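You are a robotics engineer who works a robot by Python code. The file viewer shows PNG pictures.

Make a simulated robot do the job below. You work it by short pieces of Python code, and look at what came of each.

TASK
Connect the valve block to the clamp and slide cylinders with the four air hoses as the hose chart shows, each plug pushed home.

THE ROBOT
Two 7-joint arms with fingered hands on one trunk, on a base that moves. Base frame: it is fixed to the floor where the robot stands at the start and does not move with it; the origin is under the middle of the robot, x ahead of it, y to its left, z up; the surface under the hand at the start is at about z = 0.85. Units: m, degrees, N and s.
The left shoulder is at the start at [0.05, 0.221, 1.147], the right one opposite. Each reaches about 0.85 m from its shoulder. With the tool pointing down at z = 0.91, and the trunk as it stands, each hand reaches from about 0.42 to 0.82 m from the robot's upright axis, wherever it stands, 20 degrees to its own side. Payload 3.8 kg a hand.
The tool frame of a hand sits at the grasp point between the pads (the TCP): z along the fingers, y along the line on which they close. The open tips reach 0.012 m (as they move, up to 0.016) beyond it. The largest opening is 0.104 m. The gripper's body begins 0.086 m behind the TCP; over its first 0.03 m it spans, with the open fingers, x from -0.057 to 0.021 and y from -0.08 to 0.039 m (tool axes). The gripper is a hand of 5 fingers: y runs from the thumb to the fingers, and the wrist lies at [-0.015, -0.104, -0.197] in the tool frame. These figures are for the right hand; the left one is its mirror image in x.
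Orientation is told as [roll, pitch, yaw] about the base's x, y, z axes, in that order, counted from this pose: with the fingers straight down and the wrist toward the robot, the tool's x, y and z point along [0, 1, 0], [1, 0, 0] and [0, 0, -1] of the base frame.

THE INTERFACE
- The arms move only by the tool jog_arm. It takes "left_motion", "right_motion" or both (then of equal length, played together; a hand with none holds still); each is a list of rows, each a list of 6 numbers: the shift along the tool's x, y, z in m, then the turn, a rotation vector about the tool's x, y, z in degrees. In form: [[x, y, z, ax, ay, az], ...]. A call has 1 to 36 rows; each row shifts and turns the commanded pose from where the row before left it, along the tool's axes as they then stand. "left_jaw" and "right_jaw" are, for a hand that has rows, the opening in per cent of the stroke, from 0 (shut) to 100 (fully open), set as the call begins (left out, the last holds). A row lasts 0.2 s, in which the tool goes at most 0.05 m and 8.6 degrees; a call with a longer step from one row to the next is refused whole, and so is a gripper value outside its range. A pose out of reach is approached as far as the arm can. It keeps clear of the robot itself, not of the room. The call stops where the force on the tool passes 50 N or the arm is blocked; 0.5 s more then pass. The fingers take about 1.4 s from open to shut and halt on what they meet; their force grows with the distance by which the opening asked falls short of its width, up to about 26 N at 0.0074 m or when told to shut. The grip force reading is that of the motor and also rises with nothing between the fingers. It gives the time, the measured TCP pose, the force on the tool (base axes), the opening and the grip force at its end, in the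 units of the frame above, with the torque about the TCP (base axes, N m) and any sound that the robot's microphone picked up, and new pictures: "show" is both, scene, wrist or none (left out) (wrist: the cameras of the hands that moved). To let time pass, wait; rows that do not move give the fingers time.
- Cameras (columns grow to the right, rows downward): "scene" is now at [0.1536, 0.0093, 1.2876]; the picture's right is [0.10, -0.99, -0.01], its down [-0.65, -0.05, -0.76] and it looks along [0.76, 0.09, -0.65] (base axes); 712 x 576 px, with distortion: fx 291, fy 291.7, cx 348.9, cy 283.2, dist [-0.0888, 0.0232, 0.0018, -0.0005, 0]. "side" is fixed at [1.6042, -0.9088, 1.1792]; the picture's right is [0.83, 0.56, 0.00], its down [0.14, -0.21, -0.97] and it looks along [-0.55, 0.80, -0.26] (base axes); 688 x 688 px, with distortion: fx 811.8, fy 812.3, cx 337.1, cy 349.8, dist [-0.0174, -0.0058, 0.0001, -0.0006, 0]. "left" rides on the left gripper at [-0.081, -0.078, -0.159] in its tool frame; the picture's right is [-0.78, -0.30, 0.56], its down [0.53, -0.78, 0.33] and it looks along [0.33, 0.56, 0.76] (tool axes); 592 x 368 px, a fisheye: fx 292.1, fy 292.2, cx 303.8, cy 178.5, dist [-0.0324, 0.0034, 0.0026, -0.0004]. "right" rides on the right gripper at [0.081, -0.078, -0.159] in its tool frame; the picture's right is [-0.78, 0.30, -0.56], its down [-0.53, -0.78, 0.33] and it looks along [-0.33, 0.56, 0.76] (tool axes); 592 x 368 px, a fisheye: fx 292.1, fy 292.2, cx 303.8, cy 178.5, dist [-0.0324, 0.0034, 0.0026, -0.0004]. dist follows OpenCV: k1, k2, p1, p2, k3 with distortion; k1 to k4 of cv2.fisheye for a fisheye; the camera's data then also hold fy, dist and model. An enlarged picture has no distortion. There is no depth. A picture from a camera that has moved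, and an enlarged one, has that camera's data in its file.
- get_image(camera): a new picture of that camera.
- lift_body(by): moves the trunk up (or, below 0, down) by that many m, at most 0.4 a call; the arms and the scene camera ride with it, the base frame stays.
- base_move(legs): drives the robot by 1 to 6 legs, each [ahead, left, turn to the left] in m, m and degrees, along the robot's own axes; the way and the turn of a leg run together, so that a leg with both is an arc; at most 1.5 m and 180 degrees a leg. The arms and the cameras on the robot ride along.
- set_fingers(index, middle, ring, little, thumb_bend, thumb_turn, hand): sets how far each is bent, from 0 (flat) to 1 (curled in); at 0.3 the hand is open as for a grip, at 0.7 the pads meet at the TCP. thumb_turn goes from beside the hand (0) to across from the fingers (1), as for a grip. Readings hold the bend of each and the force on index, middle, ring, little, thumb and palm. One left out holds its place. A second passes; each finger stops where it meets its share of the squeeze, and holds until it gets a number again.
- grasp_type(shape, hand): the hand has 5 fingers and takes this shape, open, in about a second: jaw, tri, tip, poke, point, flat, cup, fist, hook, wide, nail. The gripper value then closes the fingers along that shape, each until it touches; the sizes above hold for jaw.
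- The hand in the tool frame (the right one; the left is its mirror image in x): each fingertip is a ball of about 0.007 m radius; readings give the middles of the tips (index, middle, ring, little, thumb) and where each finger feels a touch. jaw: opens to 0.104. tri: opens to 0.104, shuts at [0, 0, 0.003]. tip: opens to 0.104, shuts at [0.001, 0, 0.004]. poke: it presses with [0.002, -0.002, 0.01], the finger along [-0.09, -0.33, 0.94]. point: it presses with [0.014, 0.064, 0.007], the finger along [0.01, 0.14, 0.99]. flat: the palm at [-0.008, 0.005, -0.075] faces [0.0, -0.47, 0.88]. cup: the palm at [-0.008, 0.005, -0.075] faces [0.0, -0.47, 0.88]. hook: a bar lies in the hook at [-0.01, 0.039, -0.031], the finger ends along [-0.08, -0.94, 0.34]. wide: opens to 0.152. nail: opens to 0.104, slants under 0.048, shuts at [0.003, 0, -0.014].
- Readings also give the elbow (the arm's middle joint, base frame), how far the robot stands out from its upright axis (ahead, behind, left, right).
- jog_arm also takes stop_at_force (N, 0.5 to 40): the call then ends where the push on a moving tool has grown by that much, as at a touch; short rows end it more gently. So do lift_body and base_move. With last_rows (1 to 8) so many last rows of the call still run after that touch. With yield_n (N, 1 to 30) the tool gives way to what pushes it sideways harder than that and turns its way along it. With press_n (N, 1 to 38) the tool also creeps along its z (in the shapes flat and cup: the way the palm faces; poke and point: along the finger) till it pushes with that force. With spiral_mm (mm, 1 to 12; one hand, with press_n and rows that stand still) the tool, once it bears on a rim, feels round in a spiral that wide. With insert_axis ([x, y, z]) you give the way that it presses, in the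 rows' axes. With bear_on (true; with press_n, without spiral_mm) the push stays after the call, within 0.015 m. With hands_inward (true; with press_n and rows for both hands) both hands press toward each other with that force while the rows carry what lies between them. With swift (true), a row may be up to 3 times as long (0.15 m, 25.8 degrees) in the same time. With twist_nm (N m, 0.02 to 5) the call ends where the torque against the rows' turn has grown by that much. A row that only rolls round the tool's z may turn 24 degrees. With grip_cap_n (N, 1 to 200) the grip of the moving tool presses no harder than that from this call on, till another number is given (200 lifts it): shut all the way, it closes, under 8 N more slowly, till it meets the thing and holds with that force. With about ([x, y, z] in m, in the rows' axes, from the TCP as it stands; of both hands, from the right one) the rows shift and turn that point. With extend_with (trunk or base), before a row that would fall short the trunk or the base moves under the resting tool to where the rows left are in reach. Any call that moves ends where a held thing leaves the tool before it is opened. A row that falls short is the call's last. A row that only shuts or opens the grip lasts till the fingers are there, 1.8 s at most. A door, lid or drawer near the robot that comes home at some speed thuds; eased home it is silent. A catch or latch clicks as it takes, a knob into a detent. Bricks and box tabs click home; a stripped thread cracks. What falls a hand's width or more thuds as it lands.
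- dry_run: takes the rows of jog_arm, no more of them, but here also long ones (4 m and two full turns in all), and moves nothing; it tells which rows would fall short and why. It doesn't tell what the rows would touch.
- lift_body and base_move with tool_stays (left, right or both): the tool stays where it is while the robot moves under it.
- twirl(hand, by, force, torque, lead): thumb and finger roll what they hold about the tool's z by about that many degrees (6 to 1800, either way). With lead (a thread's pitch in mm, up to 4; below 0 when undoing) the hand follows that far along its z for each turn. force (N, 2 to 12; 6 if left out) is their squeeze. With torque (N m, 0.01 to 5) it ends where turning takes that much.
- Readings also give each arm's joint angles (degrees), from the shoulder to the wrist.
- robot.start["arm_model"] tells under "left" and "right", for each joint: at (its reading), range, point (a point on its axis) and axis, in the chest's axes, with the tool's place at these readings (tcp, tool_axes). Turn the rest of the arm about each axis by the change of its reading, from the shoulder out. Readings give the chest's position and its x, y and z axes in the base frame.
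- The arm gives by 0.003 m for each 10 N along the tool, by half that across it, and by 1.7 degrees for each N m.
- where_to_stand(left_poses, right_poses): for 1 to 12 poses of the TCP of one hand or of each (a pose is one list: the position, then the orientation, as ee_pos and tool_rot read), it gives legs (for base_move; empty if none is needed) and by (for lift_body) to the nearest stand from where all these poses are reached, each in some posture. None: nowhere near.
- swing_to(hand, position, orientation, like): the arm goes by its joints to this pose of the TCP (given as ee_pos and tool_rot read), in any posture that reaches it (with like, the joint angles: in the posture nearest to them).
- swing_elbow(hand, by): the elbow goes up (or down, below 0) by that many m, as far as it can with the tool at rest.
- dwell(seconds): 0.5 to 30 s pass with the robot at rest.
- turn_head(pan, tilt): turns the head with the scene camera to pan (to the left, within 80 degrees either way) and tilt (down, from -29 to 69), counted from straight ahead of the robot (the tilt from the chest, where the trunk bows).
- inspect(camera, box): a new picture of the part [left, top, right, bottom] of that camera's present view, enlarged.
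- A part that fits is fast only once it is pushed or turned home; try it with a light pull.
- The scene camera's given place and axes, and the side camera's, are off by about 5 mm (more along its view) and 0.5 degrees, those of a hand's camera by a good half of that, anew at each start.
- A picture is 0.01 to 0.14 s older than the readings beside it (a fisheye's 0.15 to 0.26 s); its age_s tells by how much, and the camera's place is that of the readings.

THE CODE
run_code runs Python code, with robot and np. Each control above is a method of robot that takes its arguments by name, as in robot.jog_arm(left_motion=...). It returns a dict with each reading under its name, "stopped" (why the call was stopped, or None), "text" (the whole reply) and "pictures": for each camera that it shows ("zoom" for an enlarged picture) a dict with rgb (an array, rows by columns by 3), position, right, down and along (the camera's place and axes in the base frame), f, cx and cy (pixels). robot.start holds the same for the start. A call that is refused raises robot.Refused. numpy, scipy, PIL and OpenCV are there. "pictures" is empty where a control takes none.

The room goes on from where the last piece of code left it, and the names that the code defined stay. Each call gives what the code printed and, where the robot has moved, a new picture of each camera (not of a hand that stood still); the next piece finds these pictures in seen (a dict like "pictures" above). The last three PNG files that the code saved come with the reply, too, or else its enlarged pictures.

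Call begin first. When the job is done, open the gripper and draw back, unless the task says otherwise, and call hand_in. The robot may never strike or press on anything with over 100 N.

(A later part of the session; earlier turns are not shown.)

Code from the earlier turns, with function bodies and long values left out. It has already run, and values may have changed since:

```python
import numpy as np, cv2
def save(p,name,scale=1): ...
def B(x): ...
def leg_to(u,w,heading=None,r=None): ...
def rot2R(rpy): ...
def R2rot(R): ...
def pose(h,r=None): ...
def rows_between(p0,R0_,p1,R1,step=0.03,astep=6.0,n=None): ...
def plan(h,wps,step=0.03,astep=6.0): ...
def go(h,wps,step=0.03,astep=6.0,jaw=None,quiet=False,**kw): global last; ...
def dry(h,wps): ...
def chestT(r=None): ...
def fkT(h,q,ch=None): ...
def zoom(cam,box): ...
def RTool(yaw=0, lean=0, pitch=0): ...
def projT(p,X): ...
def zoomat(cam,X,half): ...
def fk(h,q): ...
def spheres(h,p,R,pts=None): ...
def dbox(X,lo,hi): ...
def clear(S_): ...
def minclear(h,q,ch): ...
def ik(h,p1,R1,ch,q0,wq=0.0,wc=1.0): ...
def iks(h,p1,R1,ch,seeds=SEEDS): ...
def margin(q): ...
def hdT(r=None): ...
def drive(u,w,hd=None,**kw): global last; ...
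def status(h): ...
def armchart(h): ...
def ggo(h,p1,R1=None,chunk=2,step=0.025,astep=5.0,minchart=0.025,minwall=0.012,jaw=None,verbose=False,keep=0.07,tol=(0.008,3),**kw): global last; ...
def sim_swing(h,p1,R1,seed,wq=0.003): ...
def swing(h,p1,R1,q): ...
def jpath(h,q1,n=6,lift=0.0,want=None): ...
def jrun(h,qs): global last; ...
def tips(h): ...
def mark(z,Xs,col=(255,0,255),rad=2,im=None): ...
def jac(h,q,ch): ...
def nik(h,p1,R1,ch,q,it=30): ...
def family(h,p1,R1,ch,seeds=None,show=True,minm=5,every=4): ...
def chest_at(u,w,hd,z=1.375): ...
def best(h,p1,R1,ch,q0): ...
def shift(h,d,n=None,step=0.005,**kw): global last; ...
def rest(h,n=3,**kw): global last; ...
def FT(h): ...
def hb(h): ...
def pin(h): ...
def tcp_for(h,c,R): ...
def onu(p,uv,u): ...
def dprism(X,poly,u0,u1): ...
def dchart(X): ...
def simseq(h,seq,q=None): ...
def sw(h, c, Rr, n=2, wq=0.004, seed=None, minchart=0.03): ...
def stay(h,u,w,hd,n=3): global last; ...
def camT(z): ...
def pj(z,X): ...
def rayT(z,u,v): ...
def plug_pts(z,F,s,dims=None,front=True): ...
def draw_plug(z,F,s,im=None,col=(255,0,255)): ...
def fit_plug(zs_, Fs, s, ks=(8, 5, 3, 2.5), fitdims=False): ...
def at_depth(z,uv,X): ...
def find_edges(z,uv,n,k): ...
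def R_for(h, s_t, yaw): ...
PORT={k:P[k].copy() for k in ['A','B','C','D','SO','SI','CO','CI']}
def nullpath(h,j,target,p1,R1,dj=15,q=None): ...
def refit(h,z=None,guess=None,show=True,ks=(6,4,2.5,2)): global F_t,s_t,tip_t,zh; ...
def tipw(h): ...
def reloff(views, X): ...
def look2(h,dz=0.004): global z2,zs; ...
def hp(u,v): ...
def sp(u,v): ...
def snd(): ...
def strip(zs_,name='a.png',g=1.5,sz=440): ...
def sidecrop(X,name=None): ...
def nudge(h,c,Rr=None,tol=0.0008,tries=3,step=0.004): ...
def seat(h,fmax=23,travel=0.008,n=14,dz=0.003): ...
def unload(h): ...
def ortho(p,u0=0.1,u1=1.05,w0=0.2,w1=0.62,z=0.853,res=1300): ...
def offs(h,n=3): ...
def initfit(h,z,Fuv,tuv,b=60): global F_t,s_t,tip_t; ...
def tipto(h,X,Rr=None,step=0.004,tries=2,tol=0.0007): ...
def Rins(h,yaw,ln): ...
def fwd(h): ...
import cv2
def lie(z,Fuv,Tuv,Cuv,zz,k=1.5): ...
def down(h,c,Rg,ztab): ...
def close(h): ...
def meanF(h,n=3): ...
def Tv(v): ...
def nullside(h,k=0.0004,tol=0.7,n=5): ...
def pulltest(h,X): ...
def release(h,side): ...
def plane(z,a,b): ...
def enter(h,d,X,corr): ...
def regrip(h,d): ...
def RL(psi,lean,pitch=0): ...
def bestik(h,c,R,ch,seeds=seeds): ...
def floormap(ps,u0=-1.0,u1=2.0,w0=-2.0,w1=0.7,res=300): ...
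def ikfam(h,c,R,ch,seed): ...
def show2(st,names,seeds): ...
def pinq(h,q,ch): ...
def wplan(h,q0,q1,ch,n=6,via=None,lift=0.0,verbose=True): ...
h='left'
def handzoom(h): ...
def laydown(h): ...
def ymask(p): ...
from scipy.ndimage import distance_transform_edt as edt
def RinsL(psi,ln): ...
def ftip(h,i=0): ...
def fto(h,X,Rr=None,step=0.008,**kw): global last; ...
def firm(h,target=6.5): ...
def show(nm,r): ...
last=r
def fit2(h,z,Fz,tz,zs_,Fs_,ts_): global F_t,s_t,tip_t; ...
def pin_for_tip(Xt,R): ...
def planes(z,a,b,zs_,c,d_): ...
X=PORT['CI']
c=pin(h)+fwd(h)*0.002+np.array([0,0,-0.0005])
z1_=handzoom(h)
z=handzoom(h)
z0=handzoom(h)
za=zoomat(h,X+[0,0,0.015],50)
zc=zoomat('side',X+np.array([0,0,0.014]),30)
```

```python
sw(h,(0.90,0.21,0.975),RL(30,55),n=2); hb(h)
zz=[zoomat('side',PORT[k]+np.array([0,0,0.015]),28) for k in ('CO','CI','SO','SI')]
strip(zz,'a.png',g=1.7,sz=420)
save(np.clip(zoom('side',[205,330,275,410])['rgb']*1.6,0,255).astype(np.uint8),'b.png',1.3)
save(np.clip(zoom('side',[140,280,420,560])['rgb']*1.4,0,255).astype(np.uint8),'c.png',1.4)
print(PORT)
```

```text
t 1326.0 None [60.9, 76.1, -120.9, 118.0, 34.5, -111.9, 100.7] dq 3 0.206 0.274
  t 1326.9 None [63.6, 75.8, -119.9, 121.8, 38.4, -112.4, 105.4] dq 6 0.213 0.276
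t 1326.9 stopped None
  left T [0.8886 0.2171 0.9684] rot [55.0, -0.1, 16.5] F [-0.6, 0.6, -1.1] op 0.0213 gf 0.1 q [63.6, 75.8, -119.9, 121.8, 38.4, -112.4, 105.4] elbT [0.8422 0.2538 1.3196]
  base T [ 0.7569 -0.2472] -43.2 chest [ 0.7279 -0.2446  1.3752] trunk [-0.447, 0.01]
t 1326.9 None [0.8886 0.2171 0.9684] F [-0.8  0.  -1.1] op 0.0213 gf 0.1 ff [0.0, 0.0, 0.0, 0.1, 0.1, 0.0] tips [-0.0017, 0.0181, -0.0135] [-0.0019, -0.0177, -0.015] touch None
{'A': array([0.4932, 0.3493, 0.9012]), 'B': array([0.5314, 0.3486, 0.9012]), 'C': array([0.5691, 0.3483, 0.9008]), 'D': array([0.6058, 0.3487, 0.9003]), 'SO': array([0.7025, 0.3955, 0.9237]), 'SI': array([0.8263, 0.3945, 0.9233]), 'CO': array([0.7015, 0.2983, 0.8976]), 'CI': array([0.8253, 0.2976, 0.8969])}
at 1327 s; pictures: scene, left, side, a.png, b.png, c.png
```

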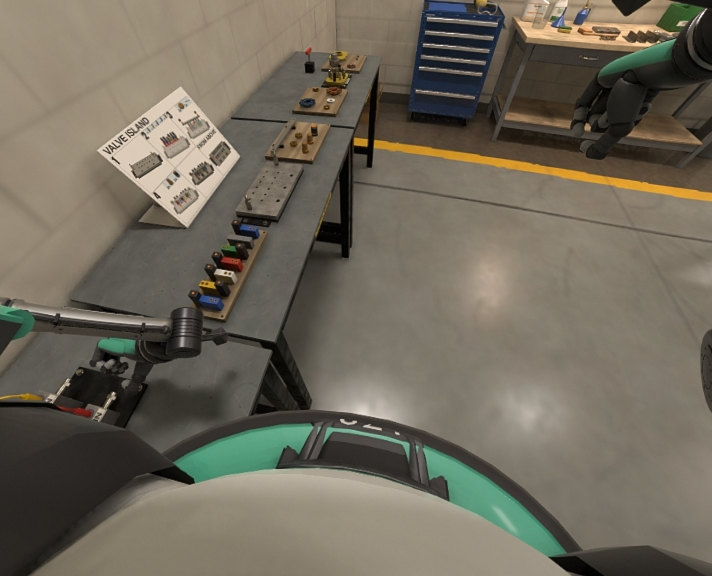

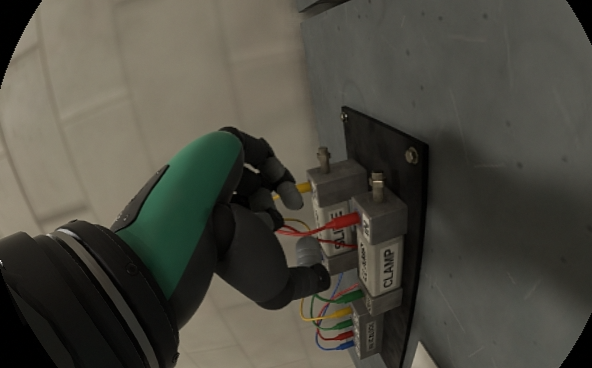

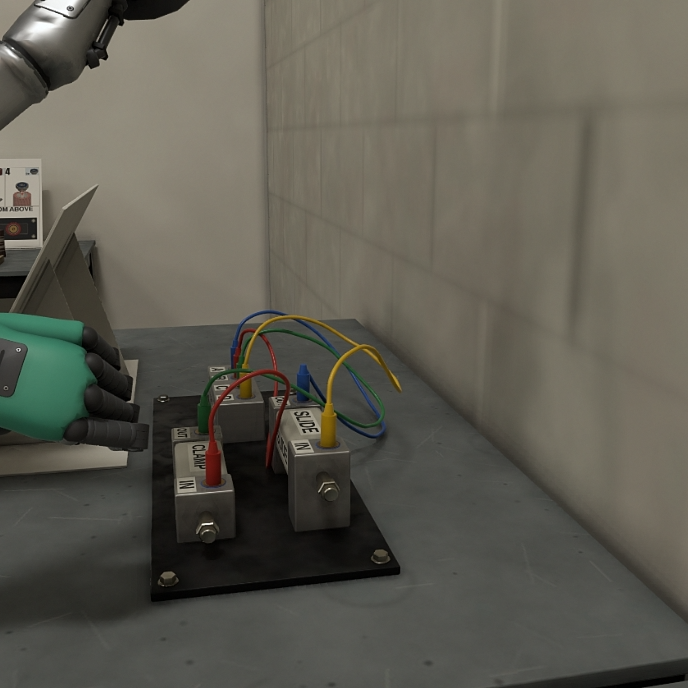

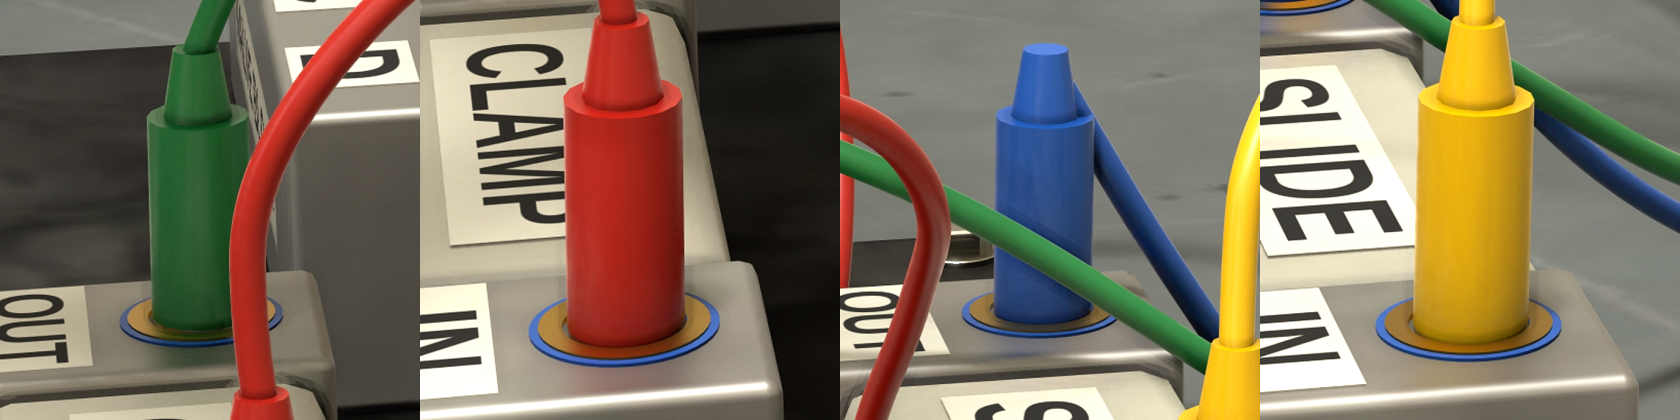

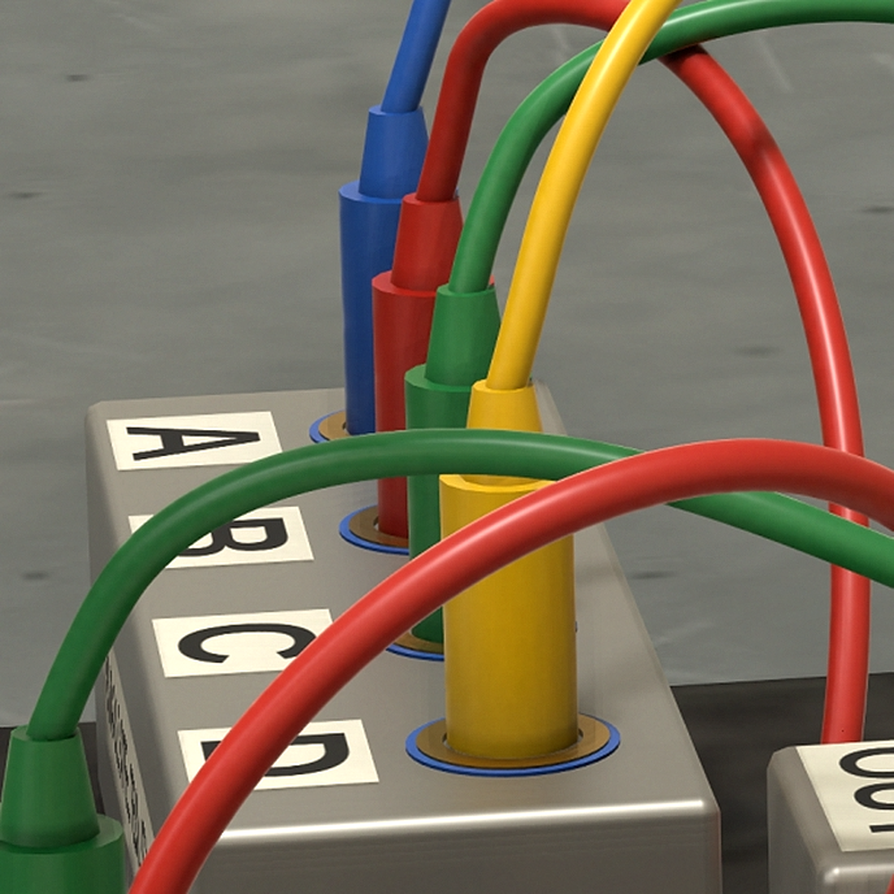

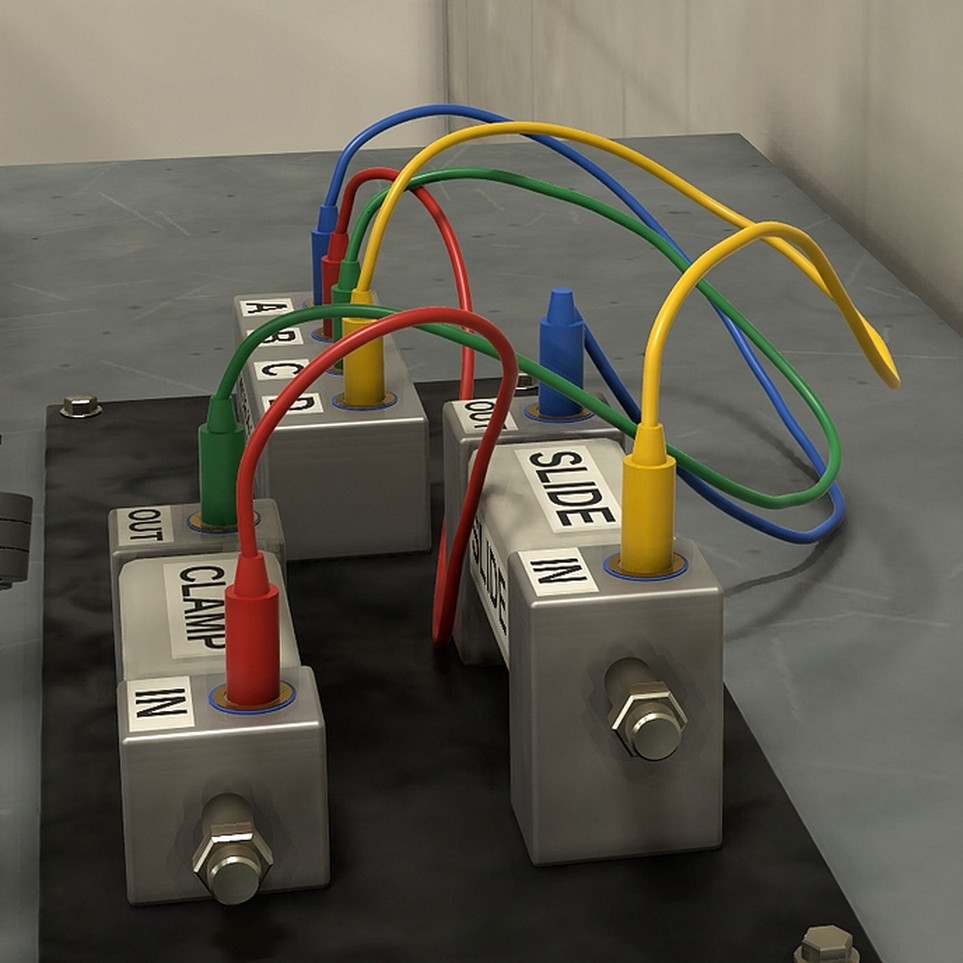

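```python
zl=zoom(h,[290,270,390,368]); save(np.rot90(np.clip(zl['rgb']*1.6,0,255).astype(np.uint8),-1).copy(),'c.png',1.3)
ch=chestT(); q0=np.array(last['left_joint angles'],float)
R1=RL(20,35); c1=np.array([0.86,0.40,1.12])
r_=ik(h,tcp_for(h,c1,R1),R1,ch,np.array([40,120,-85,128,40,-75,85],float),wq=0.01); print(r_[0].round(0),r_[1])
qs=wplan(h,q0,r_[0],ch,n=4,lift=0.03,via=[0.03,-0.02,0])
```

```text
[ 45. 128. -83. 125.  46. -74.  80.] 0.0030544712777869367
    [  64.   99. -104.  132.   40. -103.   99.] [0.913 0.242 1.033] z [-0.6   0.19 -0.78] y [ 0.36  0.93 -0.04] {'chart': 0.216, 'wall': 0.26, 'slide': 0.16, 'valve': 0.324, 'table': 0.184}
    [ 59. 113. -93. 135.  42. -93.  93.] [0.91  0.285 1.077] z [-0.5   0.16 -0.85] y [ 0.34  0.94 -0.03] {'chart': 0.233, 'wall': 0.273, 'slide': 0.177, 'valve': 0.334, 'table': 0.231}
    [ 52. 123. -86. 132.  44. -83.  86.] [0.893 0.337 1.106] z [-0.49  0.18 -0.85] y [ 0.35  0.94 -0.  ] {'chart': 0.248, 'wall': 0.23, 'slide': 0.192, 'valve': 0.332, 'table': 0.261}
    [ 45. 128. -83. 125.  46. -74.  80.] [0.86 0.4  1.12] z [-0.54  0.2  -0.82] y [0.34 0.94 0.  ] {'chart': 0.258, 'wall': 0.168, 'slide': 0.2, 'valve': 0.318, 'table': 0.274}
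at 1327 s; pictures: c.png
```

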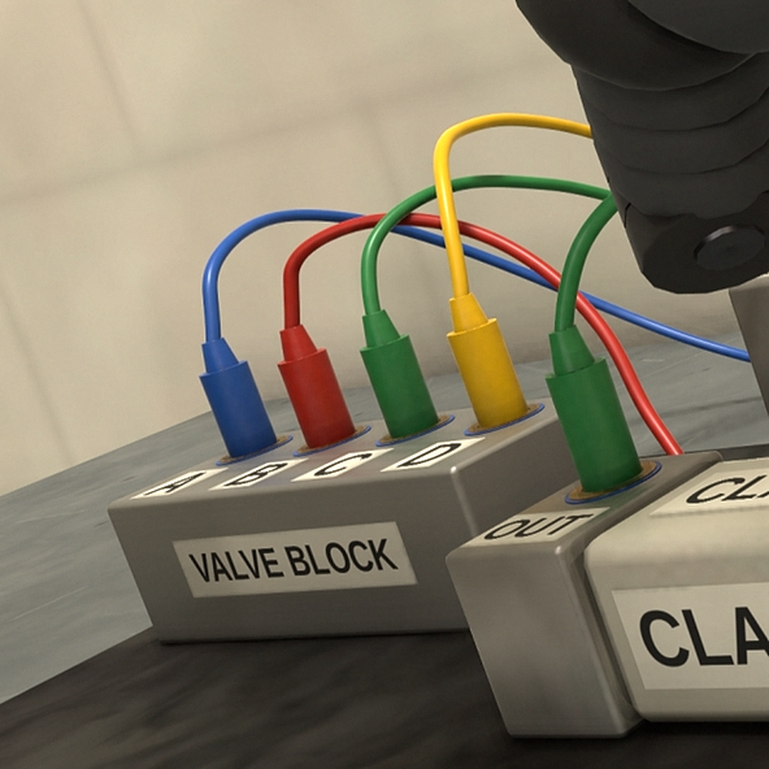

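```python
jrun(h,qs)
pA=robot.get_image(camera='left')['pictures']['left']
zA=zoomat(h,np.array([0.68,0.45,0.92]),90); save(np.clip(zA['rgb']*1.5,0,255).astype(np.uint8),'a.png',1.6)
zA2=zoomat(h,PORT['SO']+[0,0.01,0.02],35); save(np.clip(zA2['rgb']*1.5,0,255).astype(np.uint8),'b.png',1.3)
```

```text
t 1328.2 None [69.5, 97.9, -110.8, 131.0, 39.6, -102.5, 99.1] dq 6 0.217 0.261
  t 1329.5 None [58.9, 112.0, -93.9, 134.4, 41.7, -93.0, 93.3] dq 1 0.239 0.271
  t 1330.5 None [51.6, 122.7, -85.7, 132.6, 44.1, -82.8, 86.4] dq 1 0.248 0.23
  t 1331.3 None [46.2, 128.1, -84.0, 124.9, 46.3, -73.8, 78.6] dq 1 0.259 0.166
t 1331.3 stopped None
  left T [0.8468 0.4058 1.1231] rot [34.7, 0.3, 26.8] F [0.3, 1.6, 0.4] op 0.0213 gf 0.1 q [46.2, 128.1, -84.0, 124.9, 46.3, -73.8, 78.6] elbT [0.6497 0.2236 1.4998]
  base T [ 0.7569 -0.2471] -43.2 chest [ 0.7265 -0.2435  1.3872] trunk [-0.458, -0.001]
at 1331 s; pictures: scene, left, side, a.png, b.png
```

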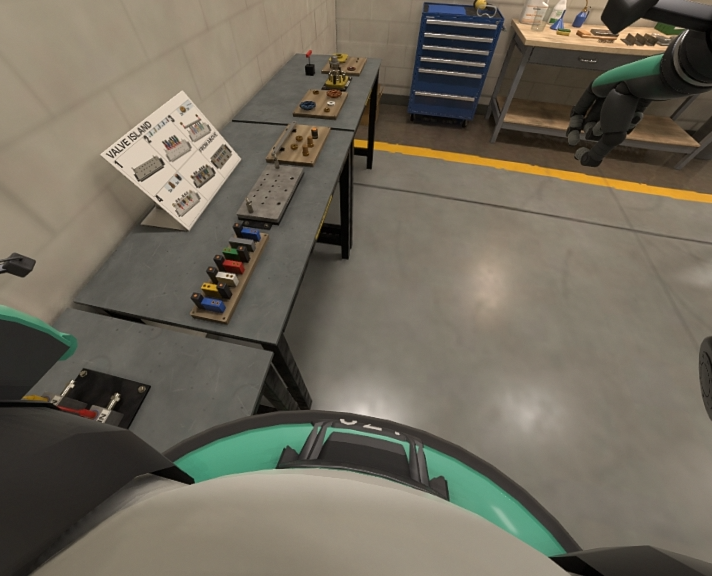

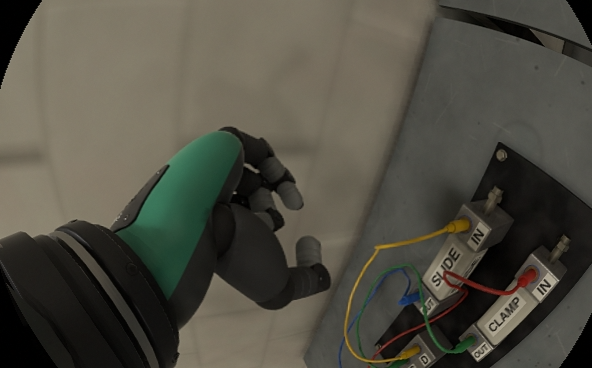

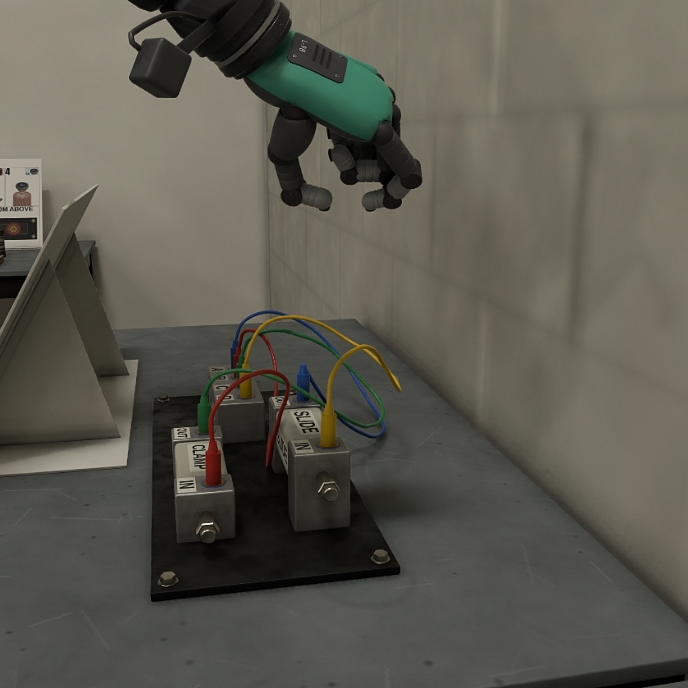

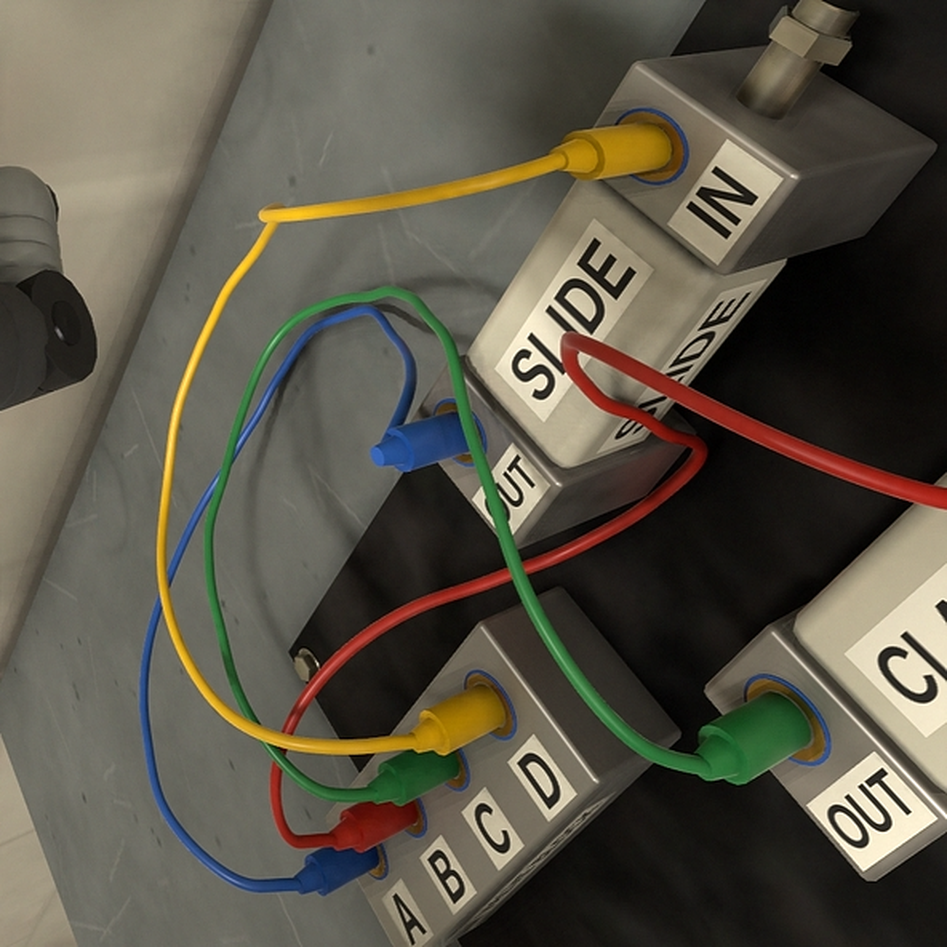

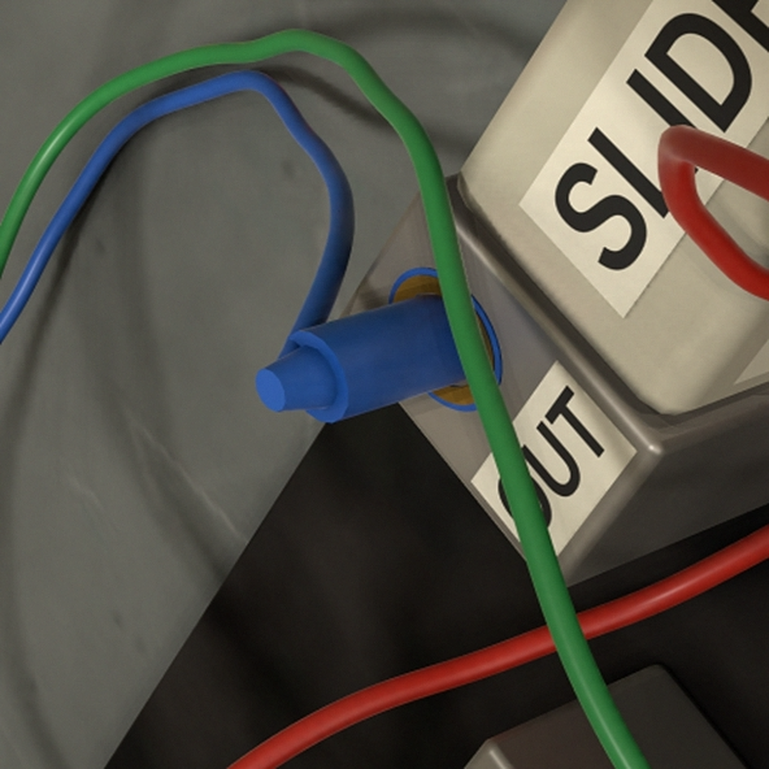

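```python
zS=zoom('side',[220,290,420,490]); save(np.clip(zS['rgb']*1.4,0,255).astype(np.uint8),'c.png',1.4)
def cmask(p,c):
    hsv=cv2.cvtColor(p['rgb'],cv2.COLOR_RGB2HSV); H_,S_,V_=hsv[...,0],hsv[...,1],hsv[...,2]
    lo,hi={'y':(15,30),'g':(50,85),'b':(100,125)}[c]; return (H_>lo)&(H_<hi)&(S_>(150 if c=='y' else 110))&(V_>25)
def trace(pix,c,k=1.6,zr=(0.85,1.05)):
    d2=edt(~cmask(zS,c)); out=[]
    for x,y in pix:
        o,d=rayT(zA,x/k,y/k); zz=np.linspace(*zr,401); X_=o+d*((zz-o[2])/d[2])[:,None]; uv=projT(zS,X_)
        ok=(uv.min(1)>=0)&(uv.max(1)<687); dd=np.where(ok,d2[np.clip(uv[:,1],0,687).astype(int),np.clip(uv[:,0],0,687).astype(int)],99)
        idx=np.nonzero(dd<1.1)[0]; groups=np.split(idx,np.nonzero(np.diff(idx)>2)[0]+1) if len(idx) else []
        print(c,(x,y),[X_[g].mean(0).round(3).tolist() for g in groups])
trace([(402,412),(411,380),(398,340),(372,310),(320,328),(280,375),(245,432),(190,530),(150,640)],'b')
trace([(510,560),(470,440),(450,345),(395,293),(320,308),(262,370),(220,490),(215,600)],'g')
trace([(500,177),(380,203),(272,214),(235,280),(182,400),(163,560)],'y')
```

```text
b (402, 412) [[0.643, 0.442, 0.881]]
b (411, 380) [[0.659, 0.445, 0.882], [0.797, 0.371, 1.028]]
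b (398, 340) [[0.653, 0.467, 0.865], [0.799, 0.38, 1.024]]
b (372, 310) [[0.646, 0.487, 0.858], [0.78, 0.402, 1.003]]
b (320, 328) []
b (280, 375) []
b (245, 432) []
b (190, 530) []
b (150, 640) [[0.392, 0.489, 0.894]]
g (510, 560) [[0.71, 0.36, 0.953]]
g (470, 440) [[0.713, 0.393, 0.936], [0.789, 0.359, 1.017]]
g (450, 345) [[0.715, 0.423, 0.914], [0.802, 0.374, 1.015]]
g (395, 293) [[0.687, 0.466, 0.886], [0.787, 0.4, 1.0]]
g (320, 308) [[0.655, 0.489, 0.892], [0.667, 0.481, 0.904], [0.686, 0.468, 0.923]]
g (262, 370) []
g (220, 490) [[0.513, 0.497, 0.886]]
g (215, 600) [[0.547, 0.438, 0.943]]
y (500, 177) [[0.826, 0.398, 0.987], [0.862, 0.368, 1.043]]
y (380, 203) [[0.801, 0.418, 0.996], [0.82, 0.402, 1.02]]
y (272, 214) []
y (235, 280) []
y (182, 400) [[0.523, 0.542, 0.883], [0.546, 0.529, 0.9], [0.584, 0.506, 0.928]]
y (163, 560) [[0.454, 0.499, 0.9], [0.536, 0.464, 0.949]]
at 1331 s; pictures: c.png
```

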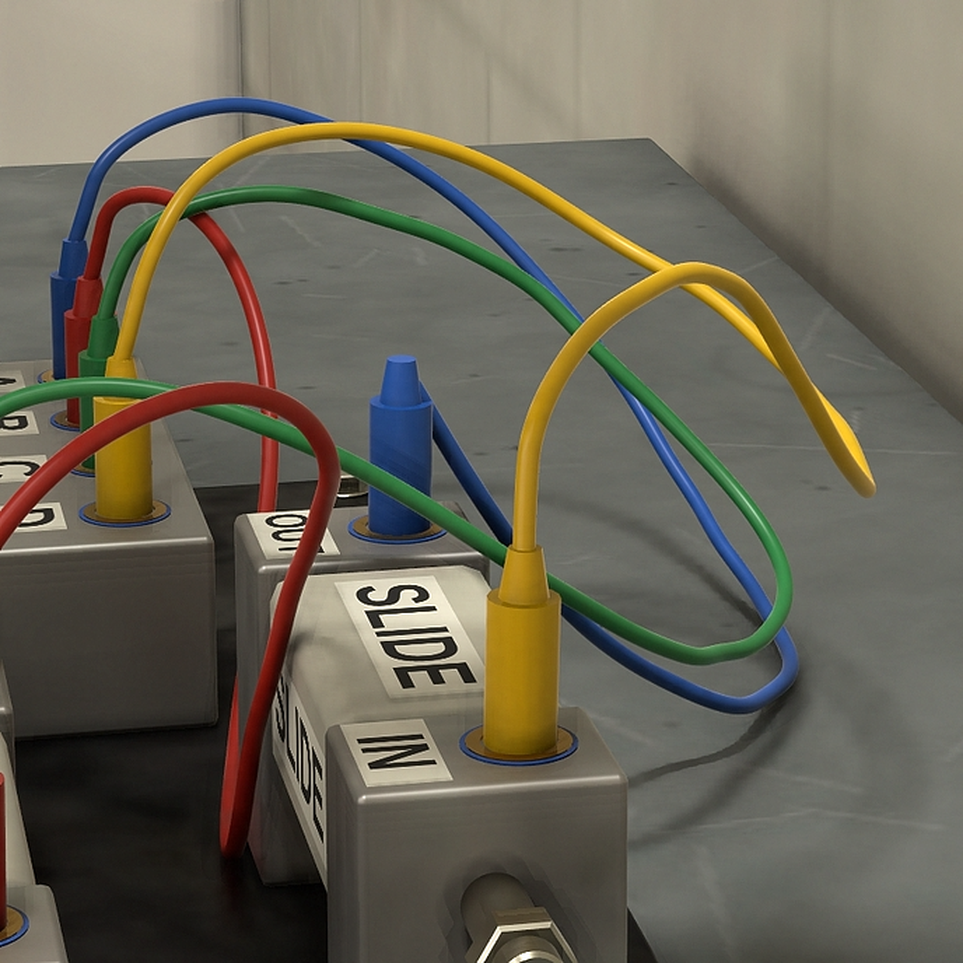

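```python
ch=chestT(); q0=np.array(last['left_joint angles'],float); print(ch[0])
for ln in (-5,-12,-18):
  for sd in ([0,90,-105,75,90,40,60],[30,100,-100,90,-10,-30,150]):
    out=[]
    for c in [(0.668,0.437,0.882),(0.68,0.425,0.96),(0.69,0.415,1.03)]:
        r_=ikfam(h,c,RL(47,ln),ch,sd); out.append(None if r_ is None else (r_[0].round(0).tolist(),{k:r_[1][k] for k in ('chart','slide','valve','wall')}))
    print(ln); [print('    ',o) for o in out]
```

```text
[ 0.7265 -0.2435  1.3872]
-5
     ([-14.0, 80.0, -110.0, 63.0, 108.0, 61.0, 48.0], {'chart': 0.117, 'slide': 0.027, 'valve': 0.041, 'wall': 0.104})
     ([-6.0, 98.0, -116.0, 83.0, 103.0, 61.0, 44.0], {'chart': 0.109, 'slide': 0.054, 'valve': 0.079, 'wall': 0.116})
     ([-3.0, 112.0, -117.0, 95.0, 95.0, 59.0, 44.0], {'chart': 0.123, 'slide': 0.116, 'valve': 0.144, 'wall': 0.126})
-5
     ([109.0, 147.0, -142.0, 63.0, -30.0, 29.0, 99.0], {'chart': 0.061, 'slide': 0.027, 'valve': 0.041, 'wall': 0.104})
     ([80.0, 139.0, -142.0, 83.0, 15.0, 22.0, 77.0], {'chart': 0.109, 'slide': 0.054, 'valve': 0.08, 'wall': 0.116})
     ([55.0, 138.0, -133.0, 95.0, 43.0, 26.0, 62.0], {'chart': 0.123, 'slide': 0.116, 'valve': 0.144, 'wall': 0.126})
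-12
     ([-19.0, 75.0, -109.0, 53.0, 104.0, 66.0, 59.0], {'chart': 0.113, 'slide': 0.031, 'valve': 0.042, 'wall': 0.098})
     ([-9.0, 93.0, -117.0, 76.0, 100.0, 68.0, 54.0], {'chart': 0.123, 'slide': 0.054, 'valve': 0.079, 'wall': 0.11})
     ([-3.0, 108.0, -120.0, 89.0, 92.0, 66.0, 53.0], {'chart': 0.137, 'slide': 0.116, 'valve': 0.143, 'wall': 0.12})
-12
     ([116.0, 147.0, -139.0, 53.0, -35.0, 41.0, 103.0], {'chart': 0.056, 'slide': 0.031, 'valve': 0.042, 'wall': 0.098})
     ([86.0, 141.0, -142.0, 76.0, 2.0, 31.0, 91.0], {'chart': 0.124, 'slide': 0.054, 'valve': 0.079, 'wall': 0.11})
     ([58.0, 137.0, -135.0, 89.0, 34.0, 34.0, 74.0], {'chart': 0.137, 'slide': 0.116, 'valve': 0.143, 'wall': 0.12})
-18
     ([-24.0, 70.0, -106.0, 43.0, 101.0, 71.0, 69.0], {'chart': 0.102, 'slide': 0.033, 'valve': 0.043, 'wall': 0.094})
     ([-13.0, 89.0, -117.0, 69.0, 99.0, 75.0, 61.0], {'chart': 0.137, 'slide': 0.054, 'valve': 0.079, 'wall': 0.106})
     ([-4.0, 104.0, -121.0, 83.0, 91.0, 73.0, 60.0], {'chart': 0.151, 'slide': 0.115, 'valve': 0.142, 'wall': 0.116})
-18
     ([124.0, 147.0, -133.0, 43.0, -44.0, 53.0, 106.0], {'chart': 0.043, 'slide': 0.033, 'valve': 0.043, 'wall': 0.094})
     ([92.0, 142.0, -140.0, 69.0, -8.0, 40.0, 100.0], {'chart': 0.122, 'slide': 0.054, 'valve': 0.079, 'wall': 0.106})
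     ([62.0, 135.0, -138.0, 83.0, 30.0, 41.0, 81.0], {'chart': 0.151, 'slide': 0.115, 'valve': 0.142, 'wall': 0.116})
at 1331 s; pictures: none, as the robot has not moved
```

```python
Rk=RL(47,-10)
q1=ikfam(h,(0.675,0.43,1.06),Rk,ch,[-3,115,-115,98,92,60,48]); print(q1)
qs=wplan(h,q0,q1[0],ch,n=7,lift=0.02)
assert min(minclear(h,q,ch)['chart'] for q in qs)>0.06
jrun(h,qs)
sw(h,(0.672,0.433,0.99),Rk,n=1); hb(h)
zB=zoom(h,[220,160,420,360]); save(np.clip(zB['rgb']*1.4,0,255).astype(np.uint8),'a.png',1.6)
```

```text
(array([  -3.6911,  111.2967, -121.6661,   88.3835,   90.0836,   67.5152,
         54.8157]), {'chart': 0.162, 'wall': 0.107, 'table': 0.218, 'valve': 0.173, 'slide': 0.149, 'clamp': 0.198, 'card': 0.488})
    [ 39. 137. -85. 125.  53. -54.  75.] [0.832 0.406 1.134] z [-0.45  0.11 -0.88] y [ 0.39  0.92 -0.08] {'chart': 0.243, 'wall': 0.155, 'slide': 0.214, 'valve': 0.31, 'table': 0.288}
    [ 32. 143. -89. 123.  59. -33.  72.] [0.806 0.41  1.129] z [-0.36  0.04 -0.93] y [ 0.44  0.89 -0.14] {'chart': 0.23, 'wall': 0.146, 'slide': 0.211, 'valve': 0.292, 'table': 0.284}
    [ 24. 144. -95. 119.  65. -13.  68.] [0.779 0.414 1.122] z [-0.26 -0.04 -0.96] y [ 0.48  0.86 -0.16] {'chart': 0.219, 'wall': 0.136, 'slide': 0.205, 'valve': 0.272, 'table': 0.278}
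    [  17.  142. -102.  114.   71.    7.   65.] [0.753 0.418 1.111] z [-0.16 -0.09 -0.98] y [ 0.52  0.84 -0.16] {'chart': 0.21, 'wall': 0.127, 'slide': 0.197, 'valve': 0.249, 'table': 0.269}
    [   9.  135. -109.  108.   78.   27.   62.] [0.727 0.422 1.098] z [-0.05 -0.12 -0.99] y [ 0.57  0.82 -0.13] {'chart': 0.201, 'wall': 0.12, 'slide': 0.186, 'valve': 0.225, 'table': 0.257}
    [   3.  125. -116.  100.   84.   47.   58.] [0.701 0.426 1.08 ] z [ 0.04 -0.13 -0.99] y [ 0.63  0.77 -0.07] {'chart': 0.18, 'wall': 0.114, 'slide': 0.167, 'valve': 0.199, 'table': 0.24}
    [  -4.  111. -122.   88.   90.   68.   55.] [0.675 0.43  1.06 ] z [ 0.12 -0.13 -0.98] y [0.73 0.68 0.  ] {'chart': 0.162, 'wall': 0.107, 'slide': 0.149, 'valve': 0.173, 'table': 0.218}
  t 1332.4 None [39.3, 137.5, -85.1, 125.1, 52.3, -53.5, 75.1] dq 0 0.242 0.156
  t 1333.3 None [32.0, 143.3, -88.9, 123.0, 59.1, -33.6, 71.4] dq 0 0.228 0.147
  t 1334.3 None [24.5, 144.9, -94.9, 119.1, 65.3, -13.3, 67.9] dq 1 0.217 0.138
  t 1335.4 None [16.6, 142.2, -101.8, 114.1, 70.7, 6.8, 65.8] dq 1 0.209 0.128
  t 1336.5 None [10.1, 135.6, -109.2, 108.0, 77.3, 26.9, 61.5] dq 1 0.2 0.122
  t 1337.6 None [4.0, 125.3, -116.1, 99.8, 82.9, 46.7, 58.3] dq 1 0.179 0.115
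  t 1338.7 None [-1.6, 112.1, -122.8, 88.8, 89.2, 66.7, 54.7] dq 2 0.162 0.108
t 1338.7 stopped None
  left T [0.6742 0.4292 1.0469] rot [-10.0, -0.1, -0.3] F [0.2, -0.7, -0.2] op 0.0213 gf 0.1 q [-1.6, 112.1, -122.8, 88.8, 89.2, 66.7, 54.7] elbT [0.749  0.257  1.4778]
  base T [ 0.7569 -0.2471] -43.2 chest [ 0.7265 -0.2442  1.3877] trunk [-0.458, -0.001]
  t 1339.8 None [-4.4, 98.5, -121.8, 79.1, 97.7, 67.7, 53.3] dq 0 0.133 0.104
t 1339.8 stopped None
  left T [0.6728 0.4335 0.976 ] rot [-10.0, 0.0, -0.3] F [-0.3, -0.1, 0.3] op 0.0213 gf 0.1 q [-4.4, 98.5, -121.8, 79.1, 97.7, 67.7, 53.3] elbT [0.7516 0.2675 1.4062]
  base T [ 0.7569 -0.2471] -43.2 chest [ 0.7269 -0.2441  1.3877] trunk [-0.458, -0.001]
t 1339.8 None [0.6728 0.4335 0.976 ] F [-0.1 -0.3  0.3] op 0.0213 gf 0.1 ff [0.0, 0.0, 0.1, 0.0, 0.0, 0.1] tips [-0.0017, 0.0181, -0.0135] [-0.0019, -0.0177, -0.015] touch None
at 1340 s; pictures: scene, left, side, a.png
```

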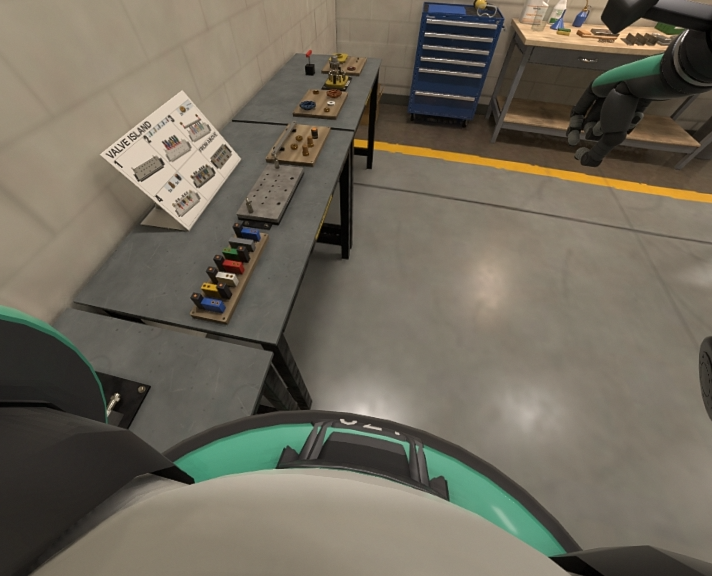

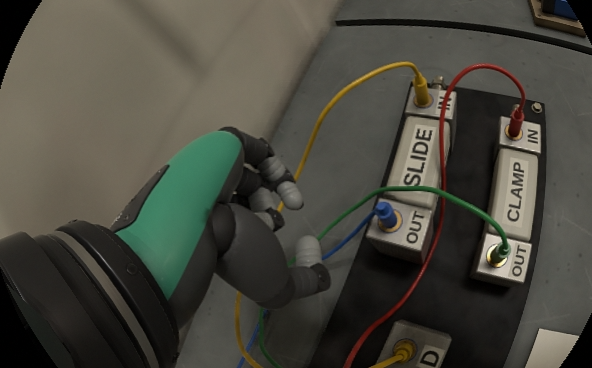

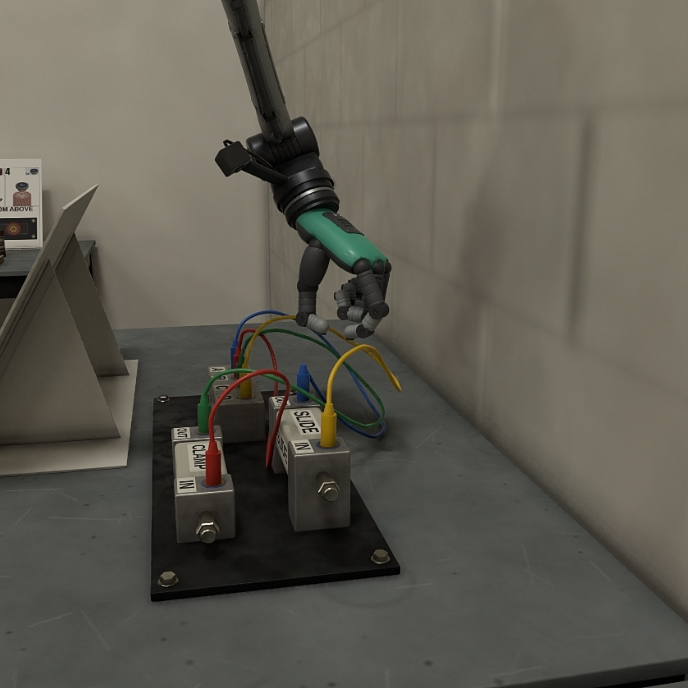

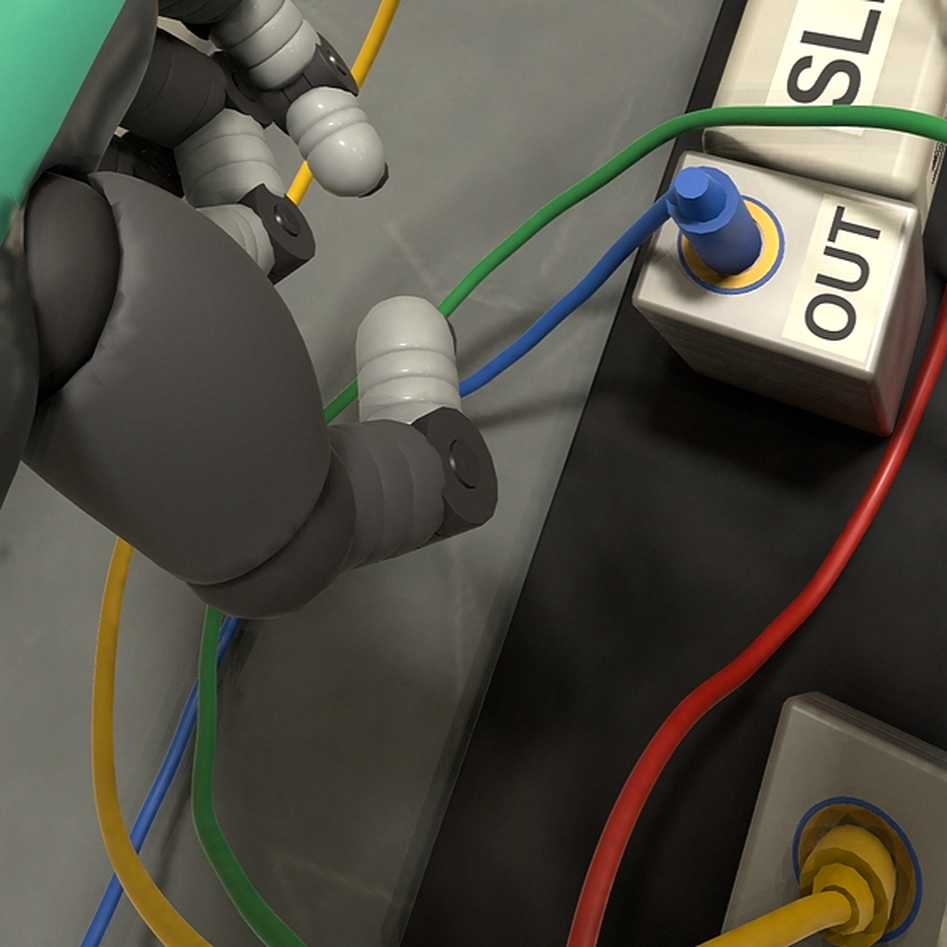

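```python
zA_old=zA; zA=zB
trace([(660,208),(630,240),(600,272),(570,302),(535,338),(500,365),(468,388)],'b',zr=(0.85,0.97))
trace([(700,120),(640,150),(590,182),(540,218),(490,260),(450,305)],'g',zr=(0.85,0.97))
```

```text
b (660, 208) [[0.722, 0.425, 0.879], [0.707, 0.407, 0.937]]
b (630, 240) [[0.702, 0.415, 0.925]]
b (600, 272) []
b (570, 302) [[0.69, 0.432, 0.898]]
b (535, 338) [[0.681, 0.441, 0.889]]
b (500, 365) [[0.673, 0.451, 0.88]]
b (468, 388) [[0.665, 0.46, 0.872]]
g (700, 120) [[0.73, 0.408, 0.927]]
g (640, 150) [[0.724, 0.421, 0.918]]
g (590, 182) [[0.717, 0.434, 0.906]]
g (540, 218) [[0.708, 0.447, 0.897]]
g (490, 260) [[0.696, 0.459, 0.889], [0.682, 0.423, 0.969]]
g (450, 305) [[0.682, 0.467, 0.884], [0.673, 0.429, 0.965]]
at 1340 s; pictures: none, as the robot has not moved
```

```python
Rk=RL(52,-10)
nudge(h,np.array([0.683,0.437,0.945]),Rk,step=0.008,tries=2); print(pin(h),FT(h))
shift(h,np.array([0,0,-0.035]),n=7,stop_at_force=3); hb(h); print(pin(h),status(h))
z=zoom(h,[240,160,390,310]); zs_=zoom('side',[270,340,400,470]); strip([z,zs_],sz=650)
```

```text
[0.6835 0.4359 0.9449] [-0.3593 -0.2022  0.    ]
t 1344.7 None [0.6821 0.4374 0.8962] F [-0.2 -0.5  0.4] op 0.0213 gf 0.1 ff [0.0, 0.0, 0.0, 0.0, 0.1, 0.0] tips [-0.0017, 0.0181, -0.0135] [-0.0019, -0.0177, -0.015] touch None
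[0.6824 0.4371 0.911 ] {'chart': 0.138, 'wall': 0.097, 'table': 0.069, 'valve': 0.055, 'slide': 0.024, 'clamp': 0.105, 'card': 0.428}
at 1345 s; pictures: scene, left, side, a.png
```

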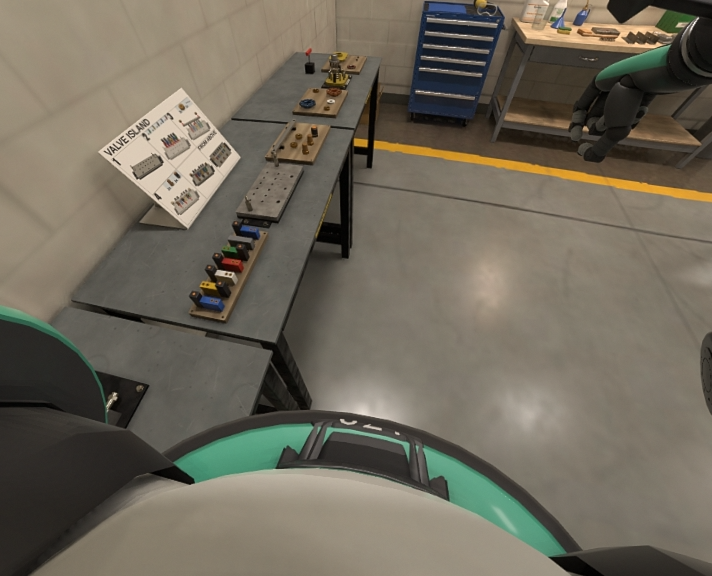

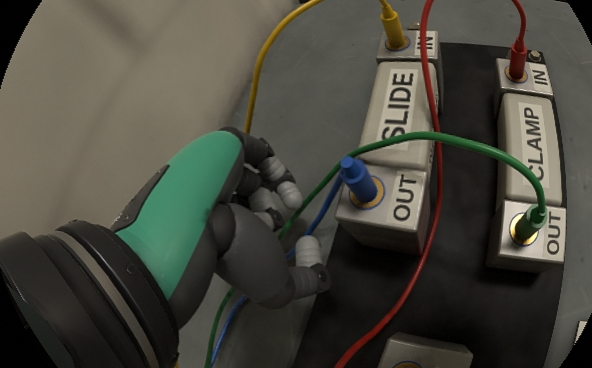

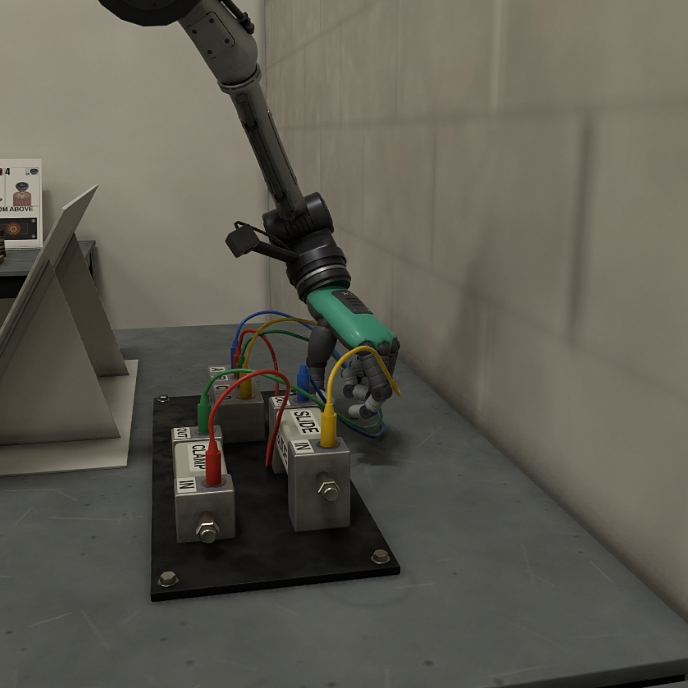

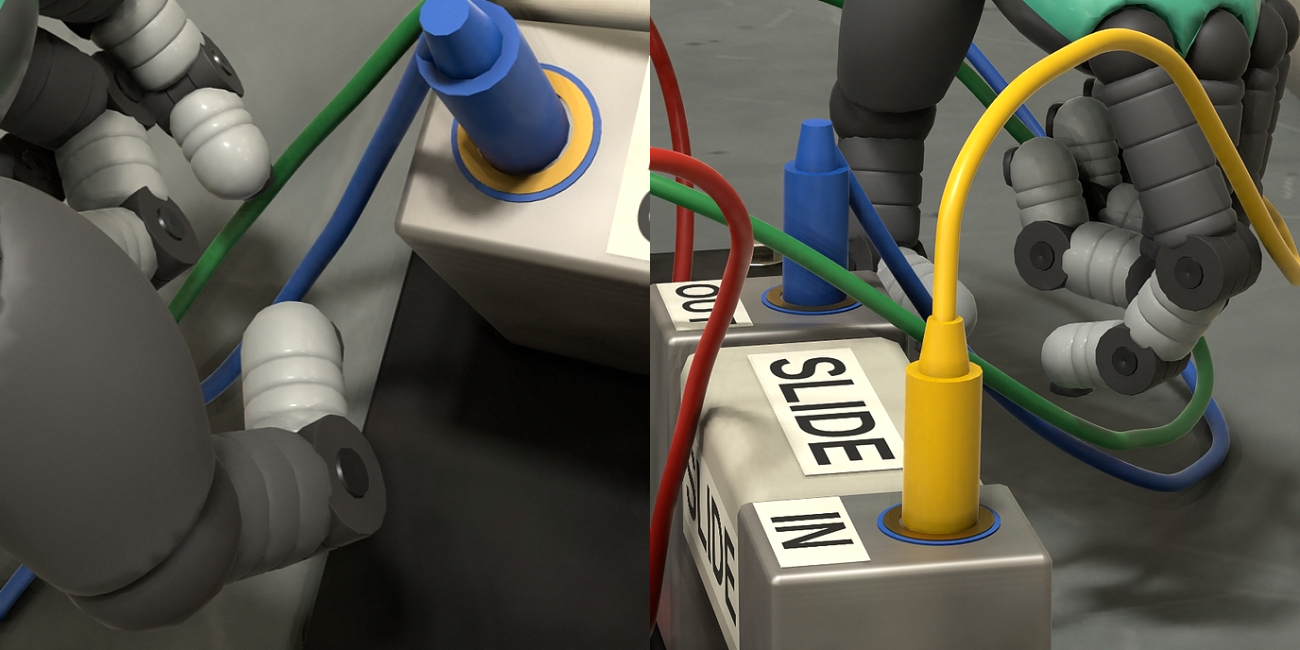

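```python
import inspect as _i
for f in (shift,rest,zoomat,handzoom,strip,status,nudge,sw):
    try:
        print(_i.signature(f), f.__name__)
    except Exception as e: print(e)
status(h) if len(_i.signature(status).parameters)>=1 else status()
a=robot.get_image(camera='left'); b=robot.get_image(camera='side'); c=robot.get_image(camera='scene')
from PIL import Image
Image.fromarray(a['pictures']['left']['rgb']).save('/tmp/a_left.png')
z=zoomat('side',np.array([0.69,0.42,0.92]),70)
Image.fromarray(c['pictures']['scene']['rgb']).save('/tmp/a_scene.png')
```

```text
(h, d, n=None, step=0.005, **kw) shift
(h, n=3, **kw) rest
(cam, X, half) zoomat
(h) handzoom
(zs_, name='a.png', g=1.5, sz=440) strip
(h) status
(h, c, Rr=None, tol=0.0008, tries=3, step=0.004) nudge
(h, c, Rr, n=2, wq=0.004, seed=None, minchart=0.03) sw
at 1345 s; pictures: a_left.png, a_scene.png
```

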